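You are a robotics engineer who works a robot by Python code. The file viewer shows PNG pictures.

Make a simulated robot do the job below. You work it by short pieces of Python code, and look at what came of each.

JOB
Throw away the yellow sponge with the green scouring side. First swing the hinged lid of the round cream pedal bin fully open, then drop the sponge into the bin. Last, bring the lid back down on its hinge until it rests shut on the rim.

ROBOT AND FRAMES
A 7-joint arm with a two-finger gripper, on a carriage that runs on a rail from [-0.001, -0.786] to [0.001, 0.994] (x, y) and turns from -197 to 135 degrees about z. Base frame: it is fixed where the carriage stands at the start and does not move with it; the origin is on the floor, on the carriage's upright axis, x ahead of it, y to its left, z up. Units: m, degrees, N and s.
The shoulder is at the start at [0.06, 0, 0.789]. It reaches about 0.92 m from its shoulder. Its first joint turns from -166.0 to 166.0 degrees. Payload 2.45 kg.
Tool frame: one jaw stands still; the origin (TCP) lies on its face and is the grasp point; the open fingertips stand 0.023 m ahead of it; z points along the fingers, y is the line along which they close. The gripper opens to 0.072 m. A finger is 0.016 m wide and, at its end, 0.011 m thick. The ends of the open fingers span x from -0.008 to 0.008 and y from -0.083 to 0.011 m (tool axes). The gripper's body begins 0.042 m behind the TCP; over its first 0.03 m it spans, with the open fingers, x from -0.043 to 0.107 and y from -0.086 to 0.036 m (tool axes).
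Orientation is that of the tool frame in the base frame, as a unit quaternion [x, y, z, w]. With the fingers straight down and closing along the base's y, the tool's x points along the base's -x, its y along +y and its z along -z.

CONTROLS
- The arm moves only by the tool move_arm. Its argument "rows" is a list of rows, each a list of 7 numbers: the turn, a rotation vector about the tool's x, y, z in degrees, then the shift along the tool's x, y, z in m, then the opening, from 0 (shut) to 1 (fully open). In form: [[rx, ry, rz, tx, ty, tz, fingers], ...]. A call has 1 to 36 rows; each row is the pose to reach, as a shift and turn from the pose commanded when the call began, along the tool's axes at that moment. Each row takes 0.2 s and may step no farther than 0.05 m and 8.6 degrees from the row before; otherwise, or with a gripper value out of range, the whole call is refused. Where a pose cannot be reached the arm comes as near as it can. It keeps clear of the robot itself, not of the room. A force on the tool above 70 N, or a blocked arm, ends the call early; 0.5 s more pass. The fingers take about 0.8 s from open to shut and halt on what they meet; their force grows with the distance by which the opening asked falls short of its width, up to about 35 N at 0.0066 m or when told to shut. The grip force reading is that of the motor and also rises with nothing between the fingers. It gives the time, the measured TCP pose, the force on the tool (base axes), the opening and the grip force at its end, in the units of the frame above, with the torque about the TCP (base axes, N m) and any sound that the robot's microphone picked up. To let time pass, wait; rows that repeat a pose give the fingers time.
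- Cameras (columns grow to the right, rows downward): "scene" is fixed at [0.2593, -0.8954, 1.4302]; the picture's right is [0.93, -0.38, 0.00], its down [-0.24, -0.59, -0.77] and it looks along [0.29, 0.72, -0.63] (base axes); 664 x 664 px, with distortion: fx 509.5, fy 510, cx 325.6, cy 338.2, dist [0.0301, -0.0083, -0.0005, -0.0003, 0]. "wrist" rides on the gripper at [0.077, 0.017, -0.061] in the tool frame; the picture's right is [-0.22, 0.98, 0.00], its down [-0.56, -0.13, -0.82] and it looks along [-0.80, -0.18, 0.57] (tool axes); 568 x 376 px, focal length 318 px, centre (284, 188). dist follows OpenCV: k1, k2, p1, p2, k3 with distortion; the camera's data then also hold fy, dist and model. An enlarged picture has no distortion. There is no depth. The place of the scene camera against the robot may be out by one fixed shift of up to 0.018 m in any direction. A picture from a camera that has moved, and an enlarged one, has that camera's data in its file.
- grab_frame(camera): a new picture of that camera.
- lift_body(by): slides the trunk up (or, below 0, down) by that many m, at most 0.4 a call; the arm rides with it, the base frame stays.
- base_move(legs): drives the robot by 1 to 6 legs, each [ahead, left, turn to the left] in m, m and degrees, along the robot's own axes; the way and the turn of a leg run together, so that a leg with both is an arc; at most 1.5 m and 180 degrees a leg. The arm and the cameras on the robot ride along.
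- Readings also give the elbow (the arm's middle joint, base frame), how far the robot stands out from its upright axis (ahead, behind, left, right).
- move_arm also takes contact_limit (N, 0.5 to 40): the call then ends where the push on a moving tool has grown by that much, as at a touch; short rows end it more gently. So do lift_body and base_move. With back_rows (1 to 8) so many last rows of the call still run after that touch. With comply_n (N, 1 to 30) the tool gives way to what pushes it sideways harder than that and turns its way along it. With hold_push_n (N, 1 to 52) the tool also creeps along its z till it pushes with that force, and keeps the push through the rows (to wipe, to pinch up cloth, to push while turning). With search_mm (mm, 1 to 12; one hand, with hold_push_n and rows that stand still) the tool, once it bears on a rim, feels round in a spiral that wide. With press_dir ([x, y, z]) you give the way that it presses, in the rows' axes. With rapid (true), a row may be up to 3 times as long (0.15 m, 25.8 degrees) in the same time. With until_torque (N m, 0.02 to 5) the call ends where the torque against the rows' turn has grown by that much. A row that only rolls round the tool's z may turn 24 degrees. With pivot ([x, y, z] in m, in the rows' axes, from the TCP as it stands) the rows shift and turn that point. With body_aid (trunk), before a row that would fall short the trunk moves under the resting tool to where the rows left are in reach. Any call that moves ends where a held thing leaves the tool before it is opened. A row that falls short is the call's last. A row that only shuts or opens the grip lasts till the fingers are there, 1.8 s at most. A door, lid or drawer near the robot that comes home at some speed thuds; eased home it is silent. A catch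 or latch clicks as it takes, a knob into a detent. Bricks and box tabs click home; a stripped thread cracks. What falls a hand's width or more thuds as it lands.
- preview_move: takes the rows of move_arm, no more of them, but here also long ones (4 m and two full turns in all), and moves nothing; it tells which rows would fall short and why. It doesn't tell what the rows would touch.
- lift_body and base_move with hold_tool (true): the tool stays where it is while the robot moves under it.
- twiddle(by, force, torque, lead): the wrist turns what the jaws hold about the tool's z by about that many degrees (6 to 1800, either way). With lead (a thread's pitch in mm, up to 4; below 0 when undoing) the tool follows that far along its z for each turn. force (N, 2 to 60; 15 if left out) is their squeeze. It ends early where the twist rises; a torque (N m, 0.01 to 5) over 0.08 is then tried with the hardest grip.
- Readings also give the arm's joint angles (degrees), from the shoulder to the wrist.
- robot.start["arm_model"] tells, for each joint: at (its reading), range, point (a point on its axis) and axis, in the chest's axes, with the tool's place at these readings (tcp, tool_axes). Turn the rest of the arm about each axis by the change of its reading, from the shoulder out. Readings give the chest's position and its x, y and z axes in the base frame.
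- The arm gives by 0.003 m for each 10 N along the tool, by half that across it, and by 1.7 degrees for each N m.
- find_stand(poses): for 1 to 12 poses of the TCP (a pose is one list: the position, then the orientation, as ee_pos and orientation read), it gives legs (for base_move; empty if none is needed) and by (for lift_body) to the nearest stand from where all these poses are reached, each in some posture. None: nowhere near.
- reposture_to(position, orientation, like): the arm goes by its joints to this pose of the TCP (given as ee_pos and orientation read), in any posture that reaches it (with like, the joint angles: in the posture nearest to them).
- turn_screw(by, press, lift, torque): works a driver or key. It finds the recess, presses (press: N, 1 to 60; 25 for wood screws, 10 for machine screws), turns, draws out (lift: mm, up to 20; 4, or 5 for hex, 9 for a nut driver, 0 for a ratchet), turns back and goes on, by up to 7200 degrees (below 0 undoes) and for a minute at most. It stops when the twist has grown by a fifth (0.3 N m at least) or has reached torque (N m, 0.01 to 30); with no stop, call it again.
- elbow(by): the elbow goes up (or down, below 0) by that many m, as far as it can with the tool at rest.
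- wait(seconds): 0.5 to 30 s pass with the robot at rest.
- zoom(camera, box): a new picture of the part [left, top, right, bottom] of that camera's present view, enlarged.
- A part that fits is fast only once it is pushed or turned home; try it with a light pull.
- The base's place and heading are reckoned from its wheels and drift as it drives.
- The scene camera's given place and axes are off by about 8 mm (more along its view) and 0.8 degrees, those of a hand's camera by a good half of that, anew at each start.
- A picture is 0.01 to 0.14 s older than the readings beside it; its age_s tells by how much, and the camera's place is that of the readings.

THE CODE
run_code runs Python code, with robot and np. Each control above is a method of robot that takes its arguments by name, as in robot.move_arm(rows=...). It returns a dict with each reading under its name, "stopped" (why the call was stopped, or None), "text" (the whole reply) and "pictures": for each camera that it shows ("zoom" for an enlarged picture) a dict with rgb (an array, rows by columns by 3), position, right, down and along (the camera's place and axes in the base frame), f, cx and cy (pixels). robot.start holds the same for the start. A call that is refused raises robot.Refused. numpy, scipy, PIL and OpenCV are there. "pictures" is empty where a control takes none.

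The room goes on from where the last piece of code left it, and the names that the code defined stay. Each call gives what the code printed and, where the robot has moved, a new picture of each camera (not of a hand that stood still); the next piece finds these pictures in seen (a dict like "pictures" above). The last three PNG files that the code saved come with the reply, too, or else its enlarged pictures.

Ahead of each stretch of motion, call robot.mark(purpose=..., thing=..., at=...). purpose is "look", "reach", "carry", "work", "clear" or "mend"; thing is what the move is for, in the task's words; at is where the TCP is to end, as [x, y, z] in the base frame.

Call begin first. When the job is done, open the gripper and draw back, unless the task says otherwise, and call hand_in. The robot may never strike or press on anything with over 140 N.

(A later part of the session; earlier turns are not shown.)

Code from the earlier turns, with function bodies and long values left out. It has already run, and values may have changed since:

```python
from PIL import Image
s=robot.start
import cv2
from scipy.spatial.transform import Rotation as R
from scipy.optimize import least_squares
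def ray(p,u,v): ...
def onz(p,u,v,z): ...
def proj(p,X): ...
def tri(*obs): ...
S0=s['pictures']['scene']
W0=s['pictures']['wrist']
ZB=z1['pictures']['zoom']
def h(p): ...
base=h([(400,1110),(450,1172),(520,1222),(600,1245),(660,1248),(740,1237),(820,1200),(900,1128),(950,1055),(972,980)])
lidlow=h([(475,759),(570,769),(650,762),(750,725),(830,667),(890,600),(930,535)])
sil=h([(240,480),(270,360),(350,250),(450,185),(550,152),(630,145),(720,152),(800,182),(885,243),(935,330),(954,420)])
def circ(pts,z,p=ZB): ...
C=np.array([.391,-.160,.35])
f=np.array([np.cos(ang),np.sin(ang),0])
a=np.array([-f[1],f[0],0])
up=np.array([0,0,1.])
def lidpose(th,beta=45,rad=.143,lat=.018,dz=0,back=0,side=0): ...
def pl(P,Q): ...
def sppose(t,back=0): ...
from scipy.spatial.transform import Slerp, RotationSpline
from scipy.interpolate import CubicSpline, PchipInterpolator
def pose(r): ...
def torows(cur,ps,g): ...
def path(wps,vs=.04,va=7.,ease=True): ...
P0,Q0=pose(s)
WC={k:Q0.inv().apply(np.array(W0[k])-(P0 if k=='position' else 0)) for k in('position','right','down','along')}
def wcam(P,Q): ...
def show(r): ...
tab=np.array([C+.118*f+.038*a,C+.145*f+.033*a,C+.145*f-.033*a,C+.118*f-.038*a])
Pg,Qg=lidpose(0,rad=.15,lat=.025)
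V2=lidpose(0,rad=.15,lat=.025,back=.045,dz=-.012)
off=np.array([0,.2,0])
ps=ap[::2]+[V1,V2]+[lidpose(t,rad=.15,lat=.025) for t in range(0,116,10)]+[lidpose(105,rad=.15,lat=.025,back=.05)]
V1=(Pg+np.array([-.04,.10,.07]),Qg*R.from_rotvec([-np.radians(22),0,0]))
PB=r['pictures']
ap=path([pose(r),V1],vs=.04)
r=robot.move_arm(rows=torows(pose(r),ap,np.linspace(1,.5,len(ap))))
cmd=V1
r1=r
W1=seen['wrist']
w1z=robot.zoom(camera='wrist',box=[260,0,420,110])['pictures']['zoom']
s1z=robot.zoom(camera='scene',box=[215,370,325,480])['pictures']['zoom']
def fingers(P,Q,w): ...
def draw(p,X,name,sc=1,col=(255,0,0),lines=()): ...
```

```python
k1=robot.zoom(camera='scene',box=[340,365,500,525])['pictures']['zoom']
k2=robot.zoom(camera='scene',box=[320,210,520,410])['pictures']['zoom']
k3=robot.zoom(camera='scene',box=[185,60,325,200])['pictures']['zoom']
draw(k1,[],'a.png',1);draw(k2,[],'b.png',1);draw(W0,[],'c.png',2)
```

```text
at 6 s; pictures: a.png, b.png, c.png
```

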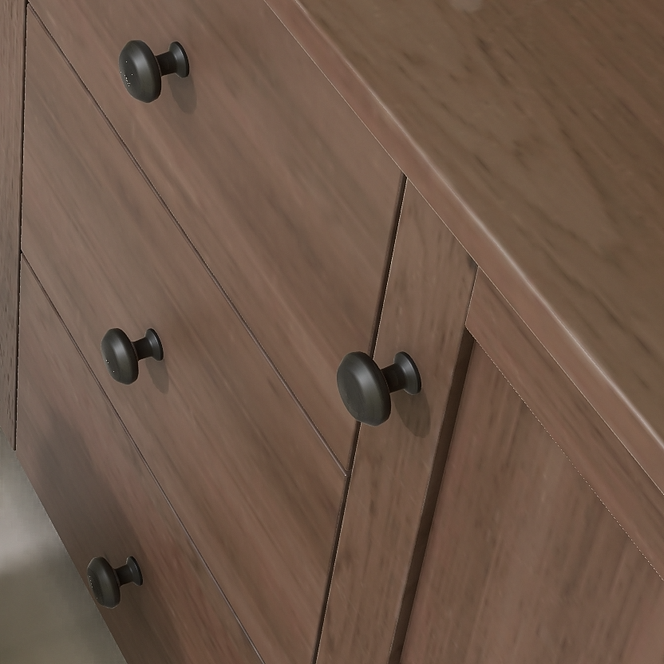

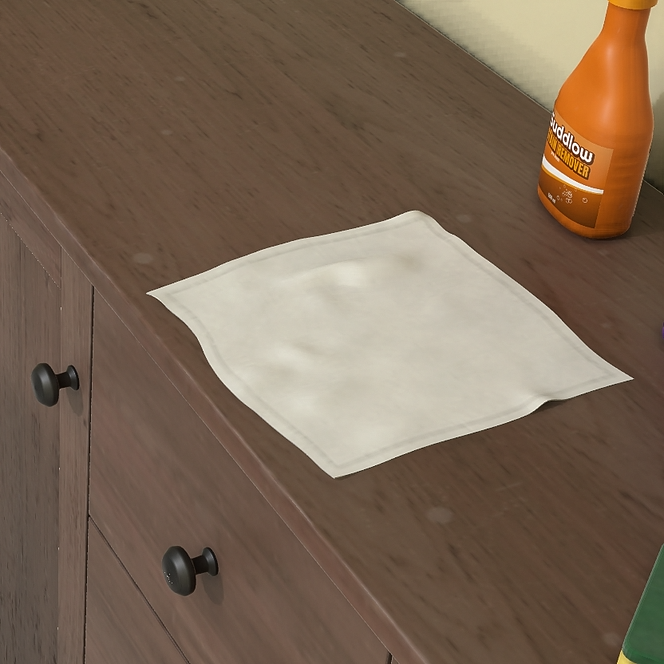

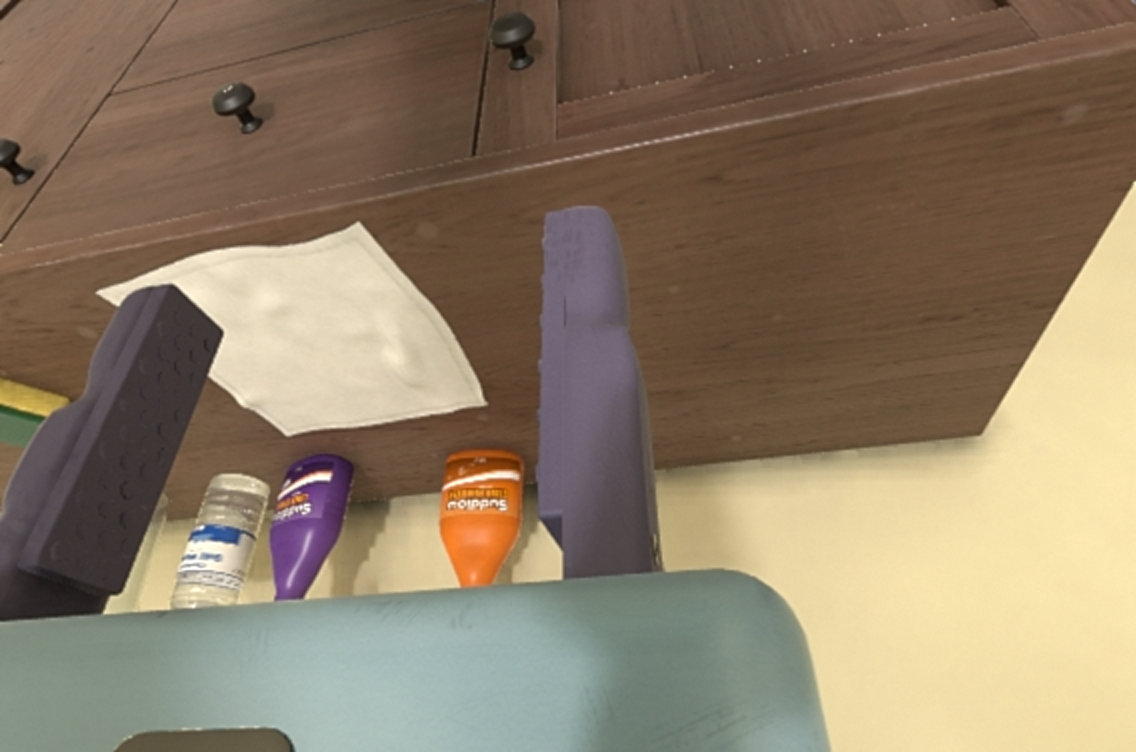

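```python
def H2(u,v): return (u/2-.25,v/2-.25)
def isS(p): return np.linalg.norm(np.array(p['position'])-S0['position'])<1e-3
def corr(p,x):
    c=x[:6] if isS(p) else x[6:12]
    M=np.c_[p['right'],p['down'],p['along']];M2=M@R.from_rotvec(c[3:]).as_matrix()
    q=dict(p);q.update(position=np.array(p['position'])+M@c[:3],right=M2[:,0],down=M2[:,1],along=M2[:,2]);return q
P1,Q1=pose(r1)
known=[(k3,(411,631),P0+Q0.apply([0,-.081,.023]),2),(k3,(353,561),P0+Q0.apply([0,0,.023]),2),
 (s1z,H2(608,632),P1+Q1.apply([0,0,.023]),2),(s1z,H2(605,568),P1+Q1.apply([0,-.0356,.023]),2),
 (W1,H2(345,251),P1+Q1.apply([.008,-.0356,.023]),3),(W1,H2(384,303),P1+Q1.apply([-.008,-.0356,.023]),3),(W1,H2(546,212),P1+Q1.apply([.008,0,.023]),3),
 (W0,H2(174,284),P0+Q0.apply([.008,-.072,.023]),3),(W0,H2(225,331),P0+Q0.apply([-.008,-.072,.023]),3)]
tracks={'kt':[(k1,140,71),(W0,*H2(233,99))],'km':[(k1,120,356),(W1,*H2(529,369))],'kb':[(k1,104,582),(W1,*H2(860,214))],
'kr':[(k1,364,388),(W1,*H2(216,327))],'kl':[(k2,45,384),(W0,*H2(513,31))],
'c1':[(k2,146,293),(W0,*H2(359,221))],'c2':[(k2,334,478),(W0,*H2(96,292))],'c3':[(k2,634,379),(W0,*H2(287,436))],
'sp':[(k2,143,258),(W0,*H2(427,230))],'sp2':[(k2,439,515),(W0,*H2(88,332))],
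'x1':[(k1,21,250),(W1,*H2(914,556))],'x2':[(k2,89,514),(W0,*H2(493,0))],'bk':[(S0,414,192),(W0,*H2(983,435))],
't1':[(s1z,*H2(840,919)),(w1z,*H2(672,570))],'t2':[(s1z,*H2(1088,1047)),(w1z,*H2(482,692))]}
del tracks['x2']
def bundle(known,tracks):
    names=list(tracks);X0=np.array([tri(*tracks[n])[0] for n in names])
    def res(x):
        o=[x[:3]/.013,x[3:6]/np.radians(.6),x[6:9]/.003,x[9:12]/np.radians(.4)]
        for p,uv,X,sg in known:o.append((proj(corr(p,x),X)[0]-uv)/sg)
        for i,n in enumerate(names):
            for p,u,v in tracks[n]:o.append((proj(corr(p,x),x[12+3*i:15+3*i])[0]-(u,v))/max(1,p['f']/(1200 if isS(p) else 320)))
        return np.concatenate(o)
    rr=least_squares(res,np.r_[np.zeros(12),X0.ravel()],loss='soft_l1',x_scale=.01)
    print('cam',rr.x[:3],np.degrees(rr.x[3:6]),rr.x[6:9],np.degrees(rr.x[9:12]));print(np.round(rr.fun,1))
    return rr.x[:12],{n:rr.x[12+3*i:15+3*i] for i,n in enumerate(names)}
CX,PT=bundle(known,tracks)
for n in PT:print(n,PT[n])
ZBc=corr(ZB,CX)
print('base',circ(base,0,ZBc))
for z in (.33,.34,.35): print(z,circ(lidlow,z,ZBc),circ(sil,z+.01,ZBc))
zt=PT['t1'][2];wz=corr(w1z,CX)
print([onz(wz,*H2(*p),zt) for p in [(562,248),(672,570),(482,692),(372,491)]])
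```

```text
cam [-0.0059 -0.0071 -0.0106] [0.582  0.0203 0.6798] [ 0.0021 -0.0004  0.0013] [ 0.2109 -0.2885  0.3765]
[-0.5 -0.5 -0.8  1.   0.   1.1  0.7 -0.1  0.4  0.5 -0.7  0.9 -0.3 -0.4
  0.1  0.5 -0.  -1.3 -0.1  0.2 -0.2 -0.   0.3  1.2 -0.6  0.3  0.3 -1.9
  1.1 -0.8  0.3 -0.2 -0.1 -0.5 -0.   0.  -0.   0.   0.1 -0.2  0.  -0.2
 -0.1  0.3 -0.2  0.8  0.3 -0.2 -0.1 -0.3 -0.1  0.1  0.   0.2  0.1 -0.1
 -0.1 -0.2 -0.   0.   0.   0.1 -0.1  0.1  0.   0.1  0.  -0.1 -0.  -0.1
 -0.1  0.6 -0.1  0.4  0.  -0.1 -0.  -0.1 -0.   0.  -0.   0.  -0.1  0.1
 -0.   0.1]
kt [ 0.6622 -0.1781  0.66  ]
km [ 0.6608 -0.1796  0.4259]
kb [ 0.6609 -0.179   0.1897]
kr [ 0.6623 -0.4027  0.6563]
kl [0.6628 0.047  0.6588]
c1 [ 0.6905 -0.0582  0.8002]
c2 [ 0.7057 -0.2746  0.8018]
c3 [ 0.9283 -0.2642  0.7994]
sp [ 0.7076 -0.0186  0.8   ]
sp2 [ 0.7458 -0.3229  0.7984]
x1 [0.6861 0.0154 0.3066]
bk [1.103  0.4237 0.7916]
t1 [ 0.4867 -0.0276  0.3567]
t2 [ 0.5251 -0.0819  0.3557]
base (array([ 0.3869, -0.1346,  0.1255]), np.float64(0.0006965523462306028))
0.33 (array([ 0.3877, -0.125 ,  0.1246]), np.float64(0.0009230301610051728)) (array([ 0.3891, -0.1238,  0.1265]), np.float64(0.0008194793970872638))
0.34 (array([ 0.3865, -0.132 ,  0.1235]), np.float64(0.0009147325483062352)) (array([ 0.3878, -0.1308,  0.1254]), np.float64(0.000812045833394115))
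0.35 (array([ 0.3853, -0.1389,  0.1224]), np.float64(0.000906434935419434)) (array([ 0.3866, -0.1378,  0.1242]), np.float64(0.0008046122697068364))
[array([ 0.4639, -0.039 ,  0.3567]), array([ 0.4867, -0.0276,  0.3567]), array([ 0.5231, -0.0791,  0.3567]), array([ 0.5077, -0.101 ,  0.3567])]
at 6 s; pictures: none, as the robot has not moved
```

```python
C=np.array([.3868,-.1365,.351]);ang=np.radians(35.0)
f=np.array([np.cos(ang),np.sin(ang),0]);a=np.array([-f[1],f[0],0])
def loc(X): X=np.array(X)-C; return np.array([X@f,X@a,X[2]+C[2]])
for z in (.35,.36,.37): print(z,[loc(onz(ZBc,u,v,z)) for u,v in h([(288,643),(445,742),(302,631),(456,730)])])
H=C-.125*f
Va=lidpose(0,rad=.149,lat=.032,back=.05,dz=-.002);Va=(Va[0]+[-.004,0,0],Va[1]*R.from_rotvec([-np.radians(2),0,0]))
V2=lidpose(0,rad=.149,lat=.032,back=.012,dz=-.010)
robot.mark(purpose='reach',thing='tab of the pedal bin lid',at=list(map(float,V2[0])))
ap=path([cmd,Va,V2],vs=.02,va=5)
r=robot.move_arm(rows=torows(cmd,ap,np.linspace(.5,.4,len(ap))));show(r);cmd=V2;r2=r
w2z=robot.zoom(camera='wrist',box=[150,0,390,160])['pictures']['zoom']
s2z=robot.zoom(camera='scene',box=[225,390,335,500])['pictures']['zoom']
def lidlines(th=0):
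    Q=R.from_rotvec(-a*np.radians(th));t=np.radians(np.linspace(-60,75,50))
    L=[np.array([C+.12*f+.033*a,C+.1445*f+.033*a,C+.1445*f-.033*a,C+.12*f-.033*a])+dz*up for dz in(0,.005)]
    L.append(C+.1243*(np.outer(np.cos(t),f)+np.outer(np.sin(t),a))-.002*up)
    return [H+Q.apply(l-H) for l in L]
draw(corr(w2z,CX),fingers(*pose(r),r['gripper_width']),'a.png',2,lines=lidlines());draw(corr(s2z,CX),fingers(*pose(r),r['gripper_width']),'b.png',1,lines=lidlines())
```

```text
0.35 [array([-0.1189,  0.0403,  0.35  ]), array([-0.1188, -0.0278,  0.35  ]), array([-0.113 ,  0.0393,  0.35  ]), array([-0.1136, -0.0281,  0.35  ])]
0.36 [array([-0.1228,  0.0349,  0.36  ]), array([-0.1227, -0.0325,  0.36  ]), array([-0.117 ,  0.0339,  0.36  ]), array([-0.1176, -0.0329,  0.36  ])]
0.37 [array([-0.1267,  0.0296,  0.37  ]), array([-0.1267, -0.0373,  0.37  ]), array([-0.1209,  0.0286,  0.37  ]), array([-0.1215, -0.0376,  0.37  ])]
{'stopped': None, 'clock': 8.6, 'ee_pos': [0.4924, -0.0143, 0.3403], 'orientation': [0.061, 0.705, -0.704, -0.063], 'ft_force': [0.7, 0.1, -0.1], 'ft_torque': [0.02, -0.01, 0.02], 'gripper_width': 0.0299, 'finger_force': 0.0, 'joint angles': [-13.7, 107.4, -26.1, 69.3, -78.6, 82.9, 50.8], 'elbow': [0.429, 0.2724, 0.6334], 'robot x, y, heading': [0.0001, 0.2014, -0.1], 'chest position': [0.0, 0.2, 0.7889]}
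at 9 s; pictures: scene, wrist, a.png, b.png
```

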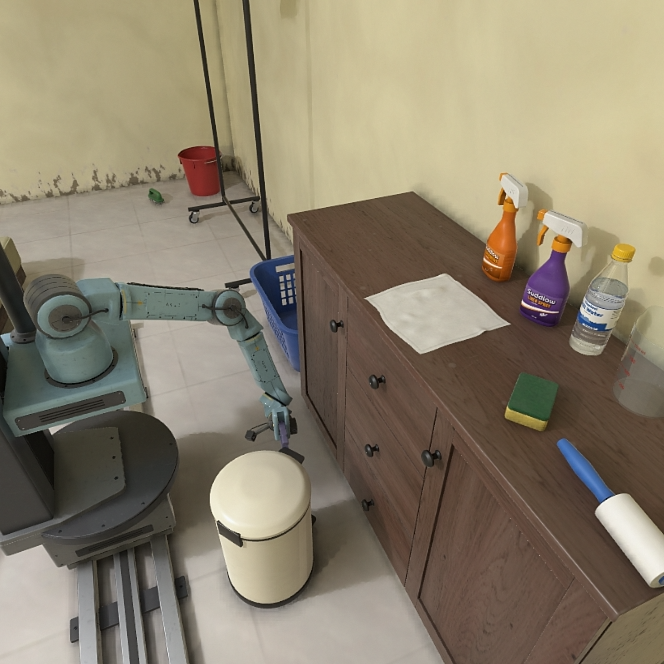

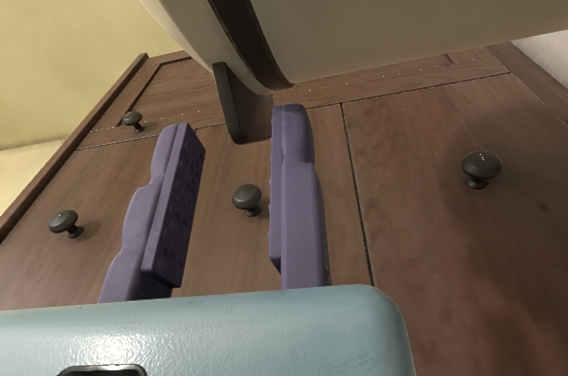

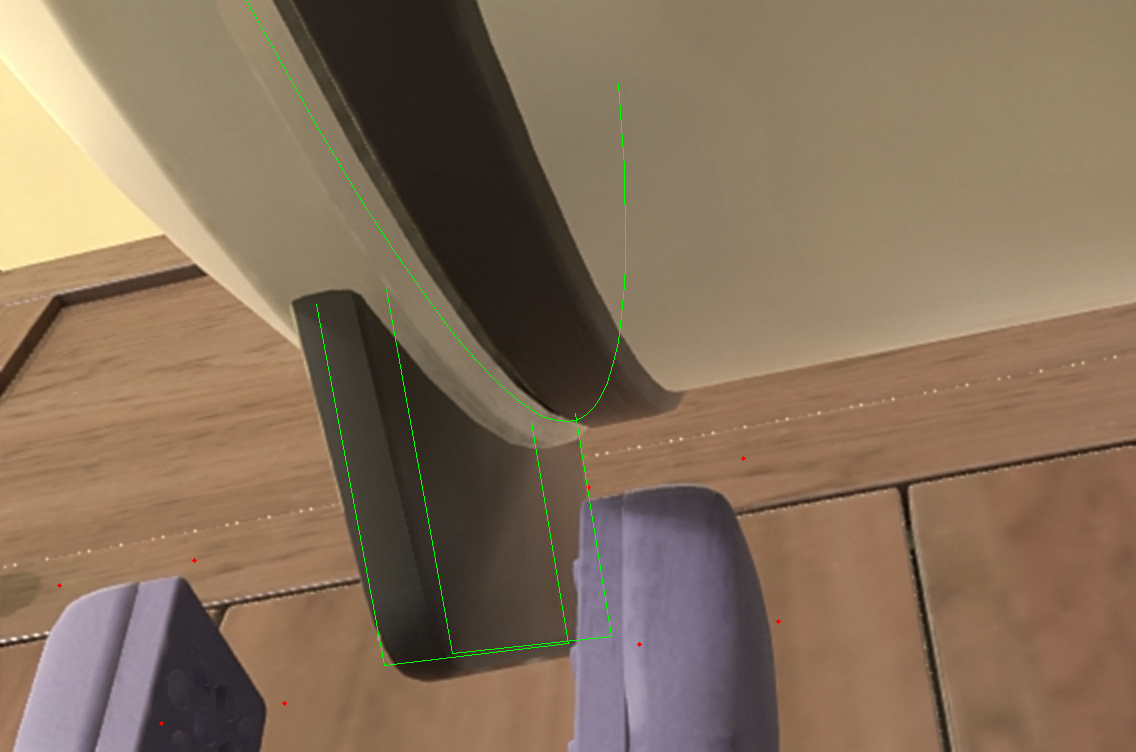

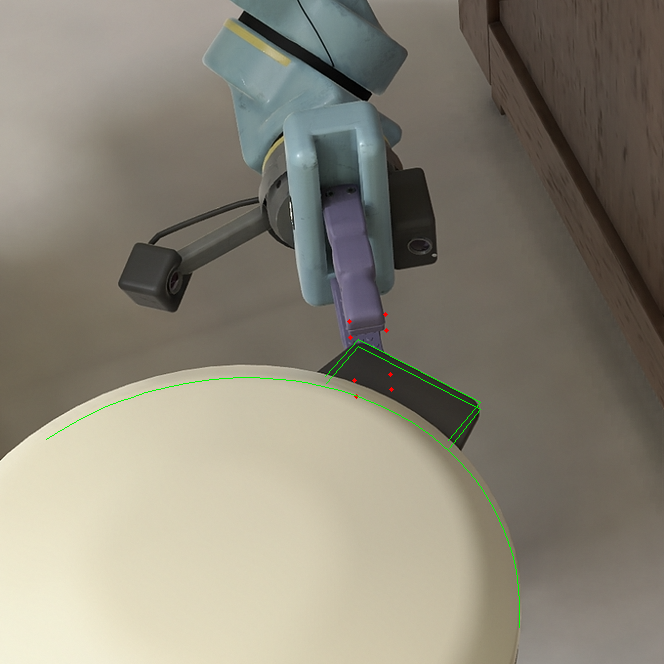

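```python
H=C-.122*f
G=dict(rad=.149,lat=.032,dz=.0005)
V3=lidpose(0,**G);gc=.007/.072
robot.mark(purpose='reach',thing='tab of the pedal bin lid',at=list(map(float,V3[0])))
ap=path([cmd,V3],vs=.006)
gs=np.linspace(.4,gc,len(ap)+2)[1:]
r=robot.move_arm(rows=torows(cmd,ap+[V3],gs));show(r);cmd=V3;r3=r
w3z=robot.zoom(camera='wrist',box=[150,30,390,190])['pictures']['zoom']
draw(w3z,[],'a.png',1)
if r['stopped'] is None and np.linalg.norm(r['ft_force'])<4:
    ths=[1.5,4.5,9,14,19,24,29,34,39,43,45]
    ap=[lidpose(t,**G) for t in ths]
    robot.mark(purpose='work',thing='lid of the pedal bin (swing open)',at=list(map(float,ap[-1][0])))
    r=robot.move_arm(rows=torows(cmd,ap,gc));show(r);cmd=ap[-1];r4=r
    w4z=robot.zoom(camera='wrist',box=[150,30,390,190])['pictures']['zoom'];draw(w4z,[],'b.png',1)
    s4z=robot.zoom(camera='scene',box=[130,360,390,620])['pictures']['zoom'];draw(corr(s4z,CX),[],'c.png',1,lines=lidlines(45))
```

```text
{'stopped': None, 'clock': 10.2, 'ee_pos': [0.4897, -0.0255, 0.3503], 'orientation': [0.06, 0.706, -0.703, -0.063], 'ft_force': [-0.2, -0.2, -1.2], 'ft_torque': [0.01, -0.02, 0.0], 'gripper_width': 0.0062, 'finger_force': 0.1, 'joint angles': [-13.2, 106.0, -26.7, 72.0, -79.1, 80.8, 52.7], 'elbow': [0.4335, 0.2725, 0.6446], 'robot x, y, heading': [0.0001, 0.2014, -0.1], 'chest position': [0.0, 0.2, 0.7889]}
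{'stopped': None, 'clock': 12.9, 'ee_pos': [0.4241, -0.0718, 0.542], 'orientation': [0.263, 0.826, -0.476, 0.15], 'ft_force': [0.7, 0.4, -0.1], 'ft_torque': [0.03, -0.01, 0.0], 'gripper_width': 0.0062, 'finger_force': 0.0, 'joint angles': [-6.3, 65.2, -28.0, 124.7, -119.9, 42.5, 130.6], 'elbow': [0.4419, 0.2219, 0.928], 'robot x, y, heading': [0.0001, 0.2014, -0.1], 'chest position': [0.0, 0.2, 0.7892]}
at 13 s; pictures: scene, wrist, a.png, b.png, c.png
```

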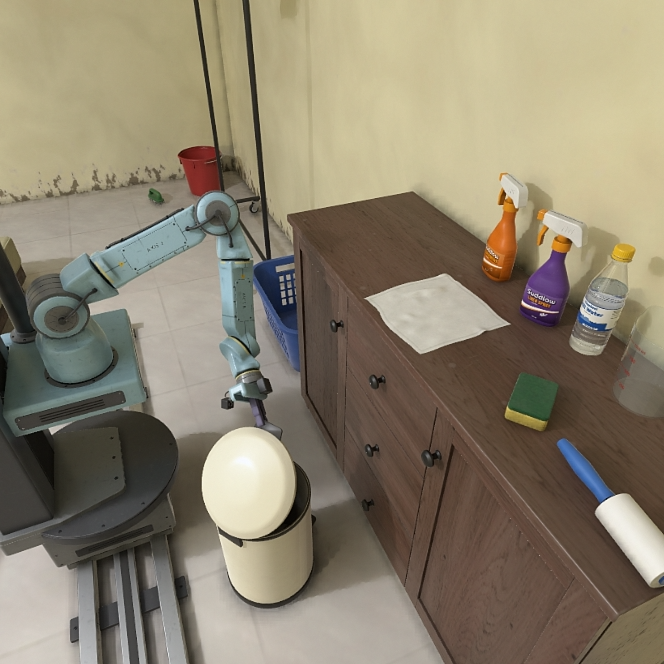

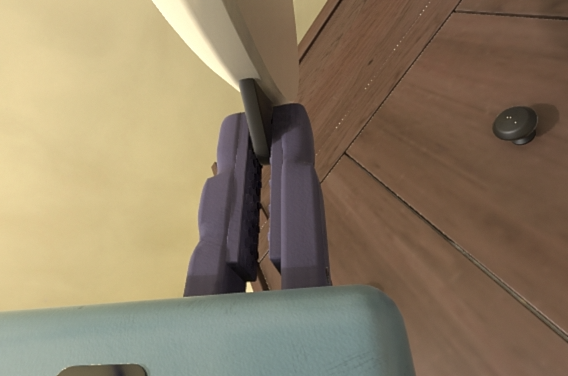

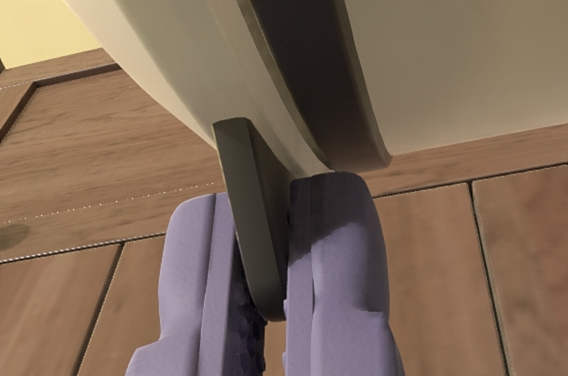

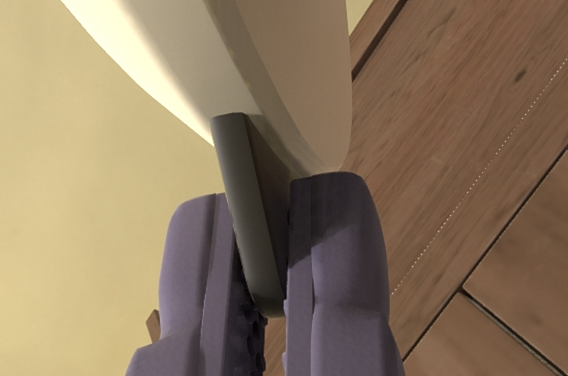

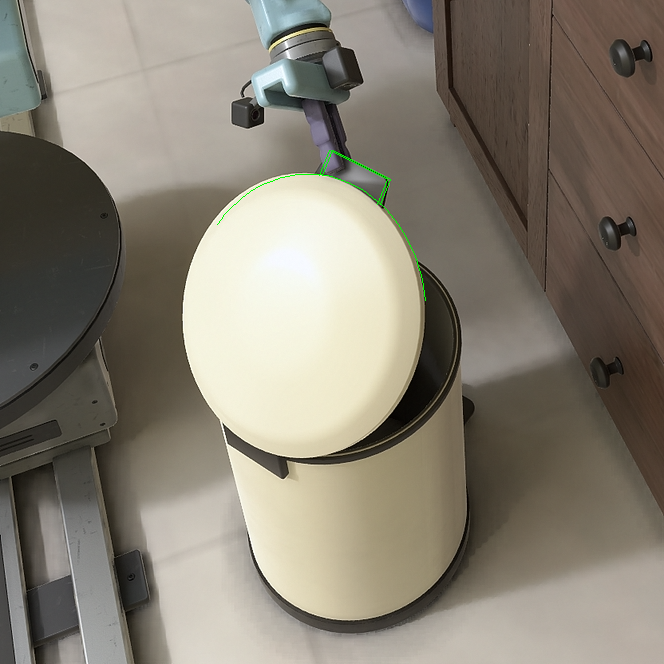

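```python
AM=s['arm_model']
def fk(q,ch):
    Rm=np.eye(3);t=np.zeros(3);pts=[]
    for i in range(7):
        p=np.array(AM['point'][i]);ax=np.array(AM['axis'][i]);ax=ax/np.linalg.norm(ax)
        pts.append(Rm@p+t+ch)
        Ri=R.from_rotvec(ax*np.radians(q[i]-AM['at'][i])).as_matrix()
        t=t+Rm@(p-Ri@p);Rm=Rm@Ri
    return Rm@np.array(AM['tcp'])+t+ch,R.from_matrix(Rm@np.array(AM['tool_axes']).T),pts
lo,hi=np.array(AM['range']).T
def ik(P,Q,q0,ch,j3=None):
    def res(q):
        p,r_,_=fk(q,ch);return np.r_[(p-P)*1000,np.degrees((Q.inv()*r_).as_rotvec())*3,(q-q0)*.01,0 if j3 is None else (q[2]-j3)*.1]
    rr=least_squares(res,np.clip(q0,lo+.01,hi-.01),bounds=(lo,hi));return rr.x,np.linalg.norm(rr.fun[:6])
ch=np.array(r['chest position'])
for j3 in (None,-45,0):
  q=np.array(r['joint angles']);print(j3)
  for t in range(55,116,10):
    q,e=ik(*lidpose(t,**G),q,ch,j3);print(t,q.round(0),round(e,1),fk(q,ch)[2][3].round(2))
print(robot.preview_move(rows=torows(cmd,[lidpose(t,**G) for t in range(48,118,3)],gc))['text'])
```

```text
None
55 [   4.   56.  -24.  133. -141.   47.  144.] 0.0 [0.42 0.16 0.99]
65 [  16.   49.  -20.  139. -161.   53.  154.] 0.0 [0.37 0.1  1.03]
75 [  77.   50.   39.  143. -164.   78.  110.] 3.3 [ 0.16 -0.12  1.03]
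85 [ 107.   65.   64.  143. -164.   78.   87.] 8.7 [-0.02 -0.17  0.95]
95 [ 126.   84.   77.  143. -164.   77.   68.] 0.1 [-0.15 -0.15  0.82]
105 [ 137.   89.   79.  138. -153.   59.   63.] 0.0 [-0.21 -0.1   0.79]
115 [ 144.   92.   77.  131. -137.   42.   57.] 0.0 [-0.25 -0.07  0.76]
-45
55 [ -11.   65.  -42.  133. -152.   32.  172.] 0.0 [0.44 0.25 0.94]
65 [  10.   51.  -27.  139. -164.   49.  162.] 0.3 [0.39 0.12 1.02]
75 [  67.   46.   28.  143. -164.   71.  121.] 4.3 [ 0.2  -0.08  1.05]
85 [ 105.   62.   61.  143. -164.   75.   92.] 8.9 [-0.   -0.16  0.96]
95 [ 123.   74.   71.  142. -164.   67.   81.] 2.2 [-0.13 -0.15  0.89]
105 [ 131.   71.   65.  138. -164.   43.   95.] 0.6 [-0.17 -0.12  0.91]
115 [ 137.   73.   61.  131. -164.   23.  105.] 0.4 [-0.2  -0.09  0.89]
0
55 [  23.   53.   -1.  133. -141.   67.  123.] 0.0 [0.38 0.06 1.  ]
65 [  33.   47.    0.  139. -156.   64.  134.] 0.0 [0.33 0.02 1.04]
75 [  72.   48.   33.  143. -164.   74.  115.] 3.6 [ 0.18 -0.1   1.04]
85 [ 106.   63.   63.  143. -164.   77.   90.] 8.7 [-0.01 -0.17  0.96]
95 [ 124.   76.   72.  142. -164.   69.   79.] 1.6 [-0.13 -0.15  0.87]
105 [ 131.   71.   65.  138. -164.   43.   95.] 0.4 [-0.17 -0.12  0.9 ]
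115 [ 137.   73.   61.  131. -164.   23.  104.] 0.2 [-0.2  -0.09  0.89]
would fall short: row 10, 11, 12, 13, 14, 15, 16, 17, 18, 19, 20, 21, 22, 23, 24 (row 10: joint 5 at its end (1 is at the shoulder); short by 0.01 m and 2.0 degrees; another posture of the arm reaches the last pose; with body_aid the robot looks for a place from which the rows are in reach)
at 13 s; pictures: scene, wrist
```

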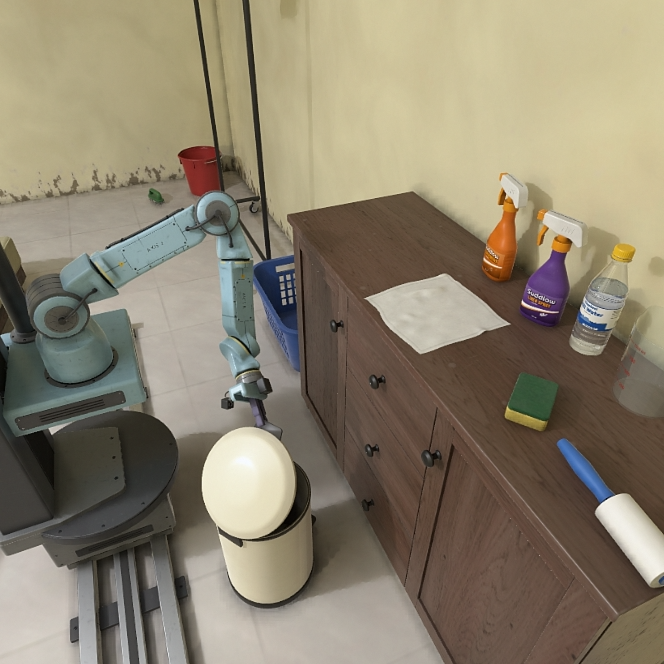

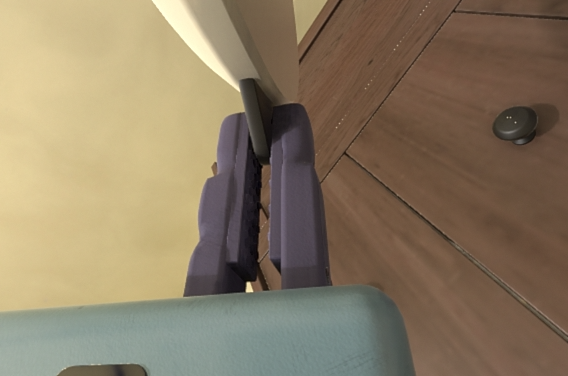

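```python
def lp(t,beta,back=0,side=0):
    b=np.radians(beta)
    return lidpose(t,beta=beta,rad=.1271+.008*abs(np.cos(b))+.023*np.sin(b)+(beta-45)/45*.0005,lat=.01574+.023*np.cos(b),dz=.0005,back=back,side=side)
for bend,tend in ((65,70),(75,80),(85,85),(75,70)):
    bf=lambda t:float(np.interp(t,[45,tend],[45,bend]))
    q=np.array(r['joint angles']);print(bend,tend)
    for t in range(50,116,5):
        q,e=ik(*lp(t,bf(t)),q,ch)
        if t%10==5:print(t,q.round(0),round(e,1),fk(q,ch)[2][3].round(2))
    print(robot.preview_move(rows=torows(cmd,[lp(t,bf(t)) for t in range(48,118,3)],gc))['text'])
```

```text
65 70
55 [   3.   55.  -26.  129. -126.   35.  135.] 0.0 [0.41 0.16 1.  ]
65 [  15.   45.  -23.  132. -132.   24.  138.] 0.0 [0.36 0.1  1.05]
75 [  34.   38.  -13.  133. -145.   20.  143.] 0.0 [0.29 0.03 1.09]
85 [  60.   35.    4.  134. -162.   19.  149.] 0.0 [ 0.19 -0.03  1.1 ]
95 [  89.   38.   25.  133. -164.   14.  141.] 0.0 [ 0.08 -0.08  1.09]
105 [ 108.   45.   37.  128. -164.    4.  136.] 0.0 [-0.01 -0.1   1.05]
115 [ 119.   54.   42.  121. -164.   -8.  135.] 0.0 [-0.09 -0.11  1.01]
every row is in reach
75 80
55 [   3.   55.  -26.  129. -125.   34.  134.] 0.0 [0.41 0.17 1.  ]
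65 [  15.   45.  -24.  131. -129.   22.  137.] 0.0 [0.36 0.11 1.05]
75 [  27.   39.  -22.  130. -131.    7.  137.] 0.0 [0.31 0.06 1.08]
85 [  48.   36.  -11.  128. -133.   -2.  133.] 0.0 [ 0.23 -0.    1.1 ]
95 [  73.   36.    7.  126. -133.   -7.  125.] 0.0 [ 0.14 -0.06  1.09]
105 [  89.   40.   15.  122. -131.  -17.  120.] 0.0 [ 0.08 -0.09  1.08]
115 [  98.   46.   16.  115. -130.  -30.  120.] 0.0 [ 0.02 -0.12  1.04]
every row is in reach
85 85
55 [   3.   54.  -27.  128. -121.   32.  132.] 0.0 [0.41 0.17 1.  ]
65 [  12.   46.  -27.  129. -120.   16.  131.] 0.0 [0.36 0.12 1.05]
75 [  18.   43.  -34.  127. -119.   -7.  133.] 0.0 [0.34 0.08 1.06]
85 [  28.   43.  -37.  121. -121.  -29.  139.] 0.0 [0.31 0.04 1.06]
95 [  44.   41.  -30.  120. -115.  -36.  127.] 0.0 [ 0.26 -0.02  1.07]
105 [  57.   44.  -25.  115. -110.  -47.  121.] 0.0 [ 0.21 -0.07  1.06]
115 [  69.   49.  -21.  109. -108.  -59.  121.] 0.0 [ 0.17 -0.11  1.03]
every row is in reach
75 70
55 [   2.   54.  -28.  127. -116.   29.  128.] 0.0 [0.41 0.17 1.  ]
65 [ 13.  46. -28. 127. -94.  12. 106.] 0.0 [0.36 0.11 1.05]
75 [ 36.  38. -12. 127. -76.  12.  78.] 0.0 [0.28 0.03 1.08]
85 [ 56.  35.  -0. 128. -74.   5.  68.] 0.0 [ 0.21 -0.02  1.1 ]
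95 [ 88.  39.  26. 126. -66.  10.  46.] 0.0 [ 0.09 -0.08  1.08]
105 [112.  50.  46. 122. -59.  20.  24.] 0.0 [-0.04 -0.11  1.03]
115 [125.  63.  57. 115. -55.  32.   4.] 0.0 [-0.13 -0.12  0.95]
every row is in reach
at 13 s; pictures: scene, wrist
```

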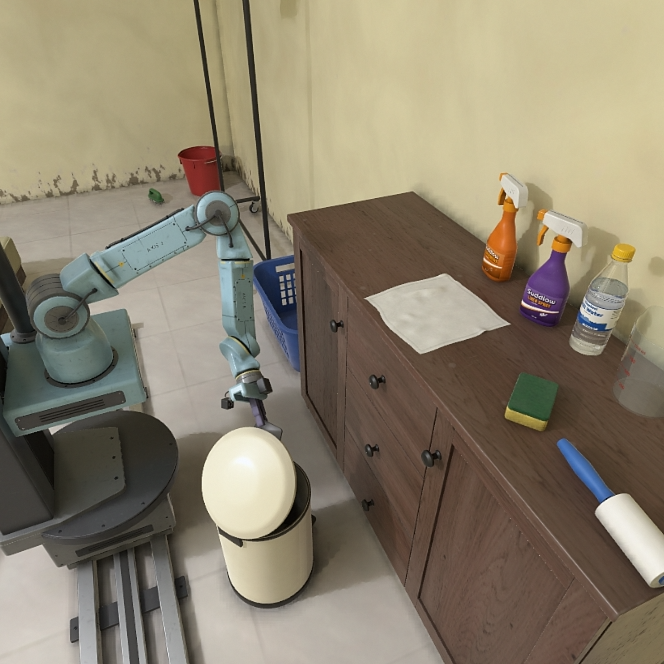

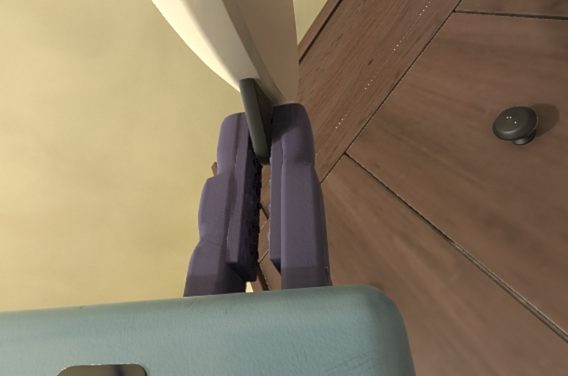

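```python
bf=lambda t:float(np.interp(t,[45,62,76],[45,76,88]))
ths=[46,48,50.7,53.5,56.5,59.5,62.5,66,69.5,72.5,75,76]
q=np.array(r['joint angles']);ok=True
for t in ths+[85,95,105,115]:
    q2,e=ik(*lp(t,bf(t)),q,ch);print(t,q2.round(0),round(e,1));q=q2
pv=robot.preview_move(rows=torows(cmd,[lp(t,bf(t)) for t in ths+list(range(79,118,3))],gc))['text'];print(pv)
if 'every row' in pv:
    ap=[lp(t,bf(t)) for t in ths]
    robot.mark(purpose='work',thing='lid of the pedal bin (swing open)',at=list(map(float,ap[-1][0])))
    r=robot.move_arm(rows=torows(cmd,ap,gc));show(r);cmd=ap[-1];r5=r;print(cmd[0])
    w5z=robot.zoom(camera='wrist',box=[150,30,390,190])['pictures']['zoom'];draw(corr(w5z,CX),[],'b.png',2,lines=lidlines(76))
    s5z=robot.zoom(camera='scene',box=[110,360,370,620])['pictures']['zoom'];draw(corr(s5z,CX),[],'c.png',1,lines=lidlines(76))
```

```text
46 [  -6.   64.  -28.  125. -118.   41.  129.] 0.0
48 [  -4.   61.  -28.  125. -115.   37.  127.] 0.0
50.7 [  -1.   58.  -28.  125. -109.   32.  122.] 0.0
53.5 [   2.   55.  -27.  124. -101.   27.  113.] 0.0
56.5 [  8.  51. -23. 124. -90.  26. 100.] 0.0
59.5 [ 17.  47. -17. 122. -80.  27.  85.] 0.0
62.5 [ 25.  45. -10. 121. -71.  30.  72.] 0.0
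66 [ 32.  43.  -6. 121. -67.  30.  65.] 0.0
69.5 [ 39.  41.  -1. 120. -62.  31.  56.] 0.0
72.5 [ 46.  40.   4. 120. -57.  32.  48.] 0.0
75 [ 52.  40.   7. 119. -54.  33.  42.] 0.0
76 [ 54.  40.   9. 118. -53.  34.  39.] 0.0
85 [ 70.  39.  18. 119. -47.  30.  27.] 0.0
95 [ 89.  42.  30. 118. -41.  31.  11.] 0.0
105 [104.  49.  40. 113. -37.  37.  -4.] 0.0
115 [114.  58.  46. 107. -35.  45. -19.] 0.0
every row is in reach
{'stopped': None, 'clock': 15.5, 'ee_pos': [0.3303, -0.157, 0.6156], 'orientation': [0.457, 0.881, -0.118, -0.04], 'ft_force': [-0.1, 0.1, 0.4], 'ft_torque': [-0.02, -0.01, 0.02], 'gripper_width': 0.0062, 'finger_force': 0.2, 'joint angles': [51.7, 39.7, 6.0, 118.5, -49.7, 32.4, 37.5], 'elbow': [0.2442, -0.0237, 1.0769], 'robot x, y, heading': [0.0001, 0.2014, -0.1], 'chest position': [-0.0001, 0.2, 0.7892]}
[ 0.331  -0.1553  0.6159]
at 16 s; pictures: scene, wrist, b.png, c.png
```

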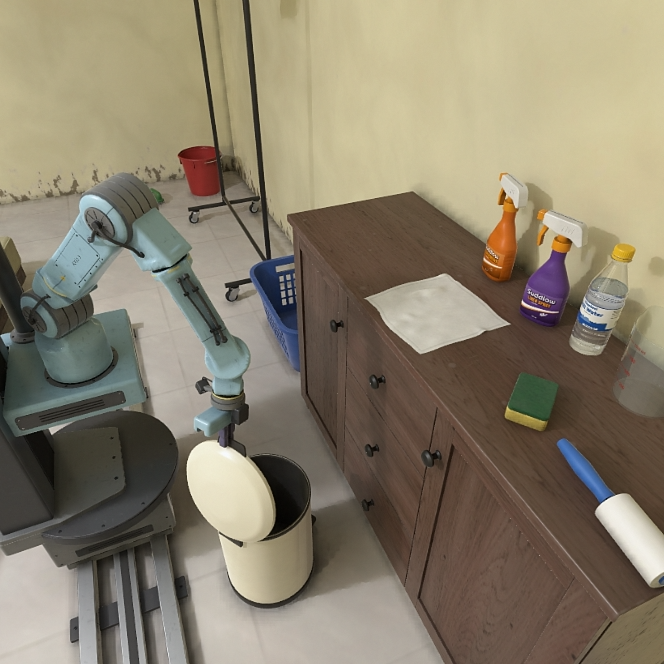

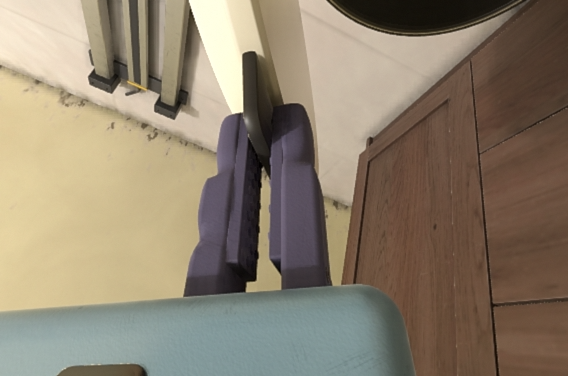

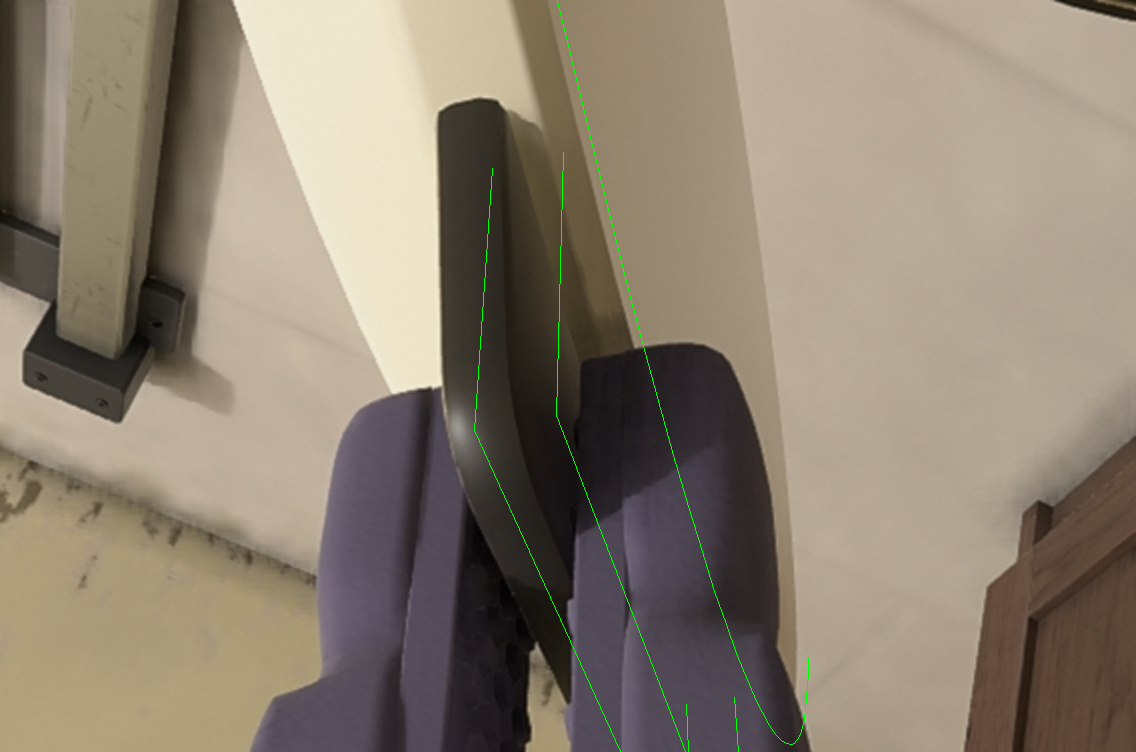

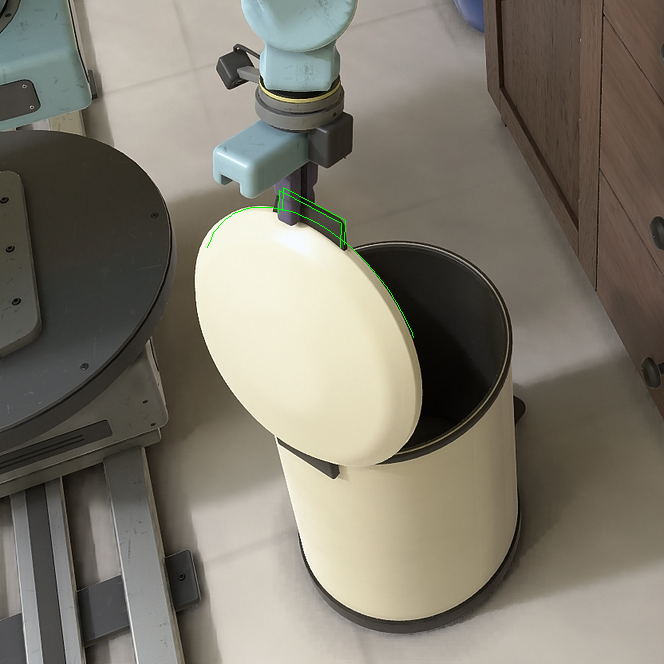

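```python
def theta(P):
    d=np.array(P)-H;d0=lp(0,88)[0]-H
    return np.degrees(np.arctan2(d[2],d@f)-np.arctan2(d0[2],d0@f))
ap=[lp(t,88) for t in np.arange(77,108.1,1)]
robot.mark(purpose='work',thing='lid of the pedal bin (swing fully open)',at=list(map(float,ap[-1][0])))
r=robot.move_arm(rows=torows(cmd,ap,gc),contact_limit=1.4);print(r['text']);r6=r
th=theta(r['ee_pos']);print(th)
w6z=robot.zoom(camera='wrist',box=[150,30,390,190])['pictures']['zoom'];draw(corr(w6z,CX),[],'b.png',2,lines=lidlines(th))
s6z=robot.zoom(camera='scene',box=[110,360,370,620])['pictures']['zoom'];draw(corr(s6z,CX),[],'c.png',1,lines=lidlines(th))
```

```text
clock: 20.1
ee_pos: [0.2578, -0.2061, 0.6232]
orientation: [0.461, 0.886, 0.028, 0.036]
ft_force: [1.0, 0.1, 0.2]
ft_torque: [-0.03, -0.02, -0.01]
gripper_width: 0.0062
finger_force: 0.0
joint angles: [86.0, 41.3, 26.6, 117.7, -36.3, 29.7, 8.0]
elbow: [0.0997, -0.0908, 1.0705]
joints allow a turn about the tool's z of: [320.0, -200.0]
trunk travel left (down, up): [-0.272, 0.318]
robot x, y, heading: [0.0001, 0.2014, -0.1]
stands out: [0.305, 0.228, 1.004, 1.196]
chest position: [0.0, 0.2, 0.7892]
chest axes: [[1.0, 0.0, 0.0], [0.0, 1.0, 0.0], [0.0, 0.0, 1.0]]
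stopped in row 20: the force on the tool changed by as much as was asked; the commanded pose now lies on the row's line, as far along as the tool got
94.84844101164684
at 20 s; pictures: scene, wrist, b.png, c.png
```

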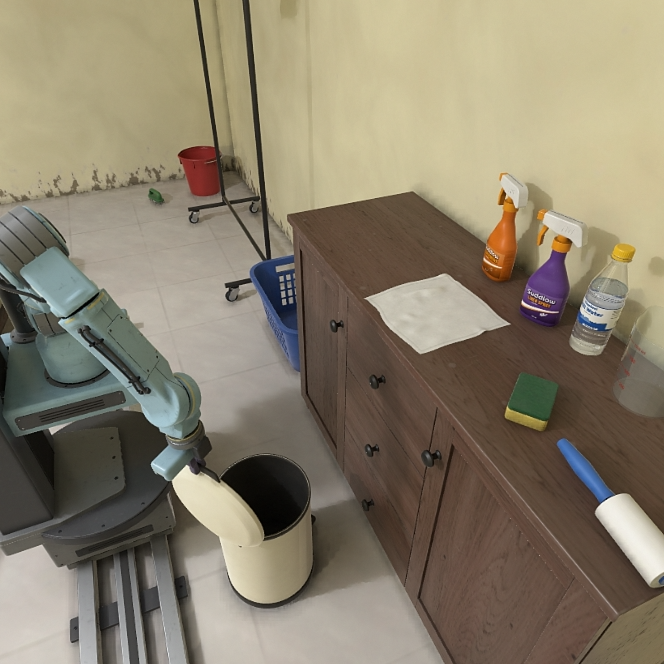

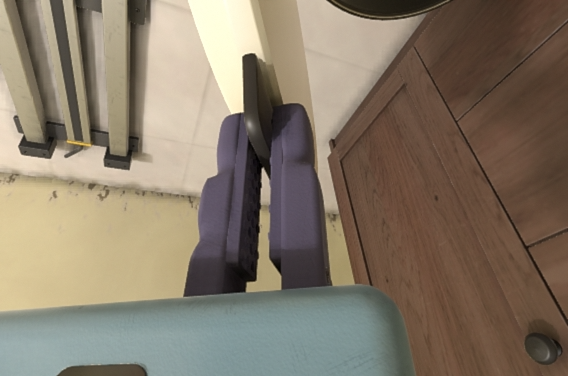

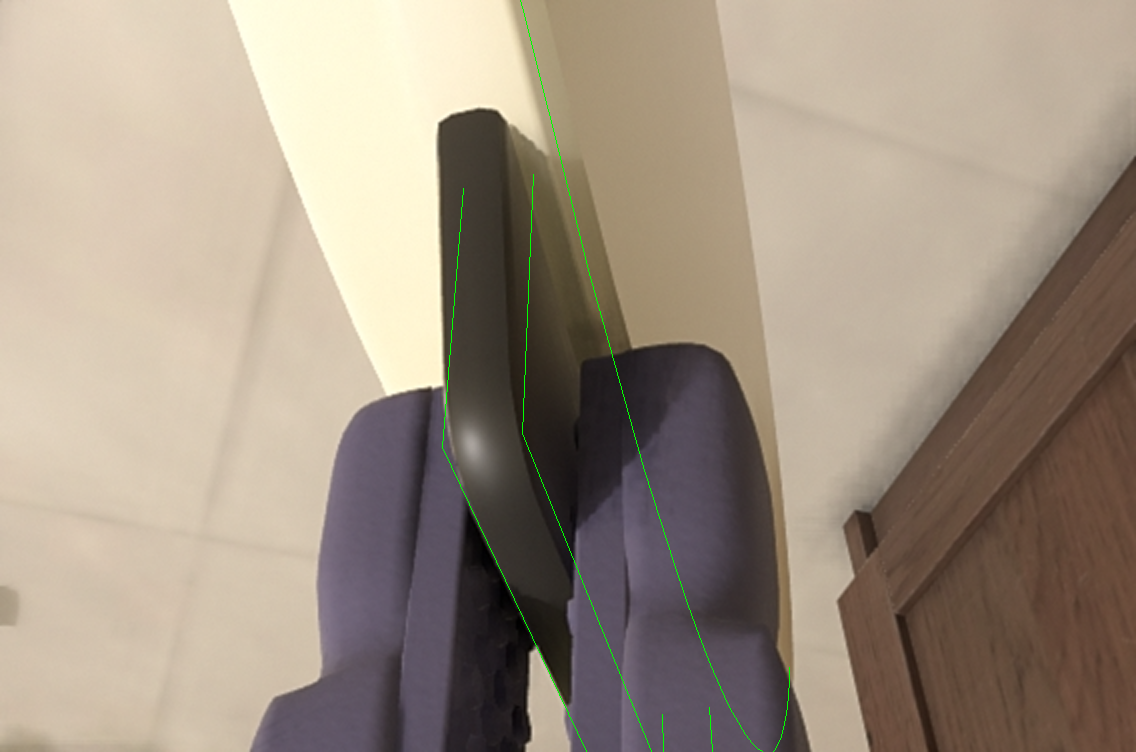

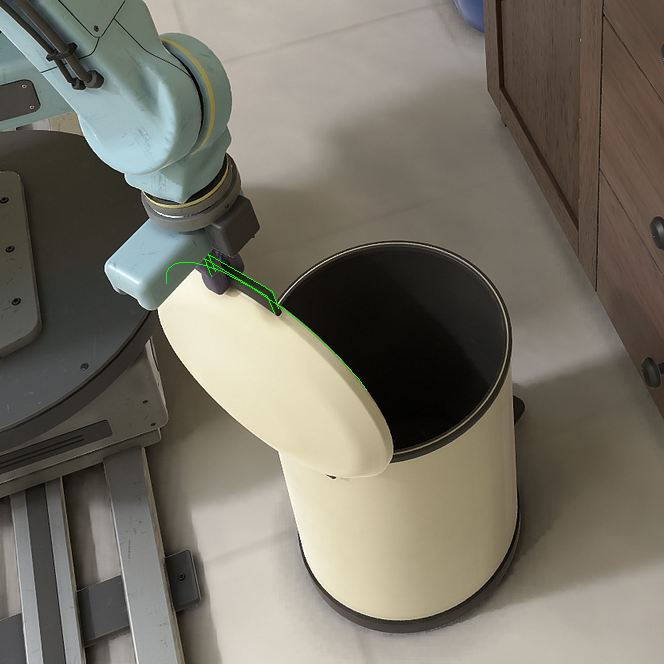

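```python
r=robot.wait(seconds=1);show(r)
def shift(A,B,box):
    l,t,rr,b=box
    g=lambda I:cv2.GaussianBlur(cv2.cvtColor(I['rgb'],cv2.COLOR_RGB2GRAY).astype(np.float32),(0,0),1)[t:b,l:rr]
    M=np.eye(2,3,dtype=np.float32)
    return cv2.findTransformECC(g(A),g(B),M,cv2.MOTION_TRANSLATION)[1][:,2]
for n,box in dict(rim=(420,235,500,300),pedal=(500,385,535,430),base=(310,580,500,645),knob=(630,340,664,400)).items():
    print(n,shift(s5z,s6z,box), shift(s4z,s5z,box) if 0 else '')
```

```text
{'stopped': None, 'clock': 21.1, 'ee_pos': [0.2583, -0.2063, 0.6234], 'orientation': [0.461, 0.886, 0.028, 0.036], 'ft_force': [-0.7, -0.5, 0.6], 'mean force': [-0.18, 0.37, 0.02], 'ft_torque': [-0.02, -0.01, 0.02], 'gripper_width': 0.0062, 'finger_force': 0.0, 'joint angles': [85.9, 41.3, 26.5, 117.6, -36.3, 29.8, 8.0], 'elbow': [0.0977, -0.0924, 1.0706], 'robot x, y, heading': [0.0001, 0.2014, -0.1], 'chest position': [0.0, 0.2, 0.7892]}
rim [-0.9146 -0.3918] 
pedal [-0.491  -0.1828] 
base [-0.4038 -0.211 ] 
knob [-0.0033 -0.0862]
at 21 s; pictures: scene, wrist
```

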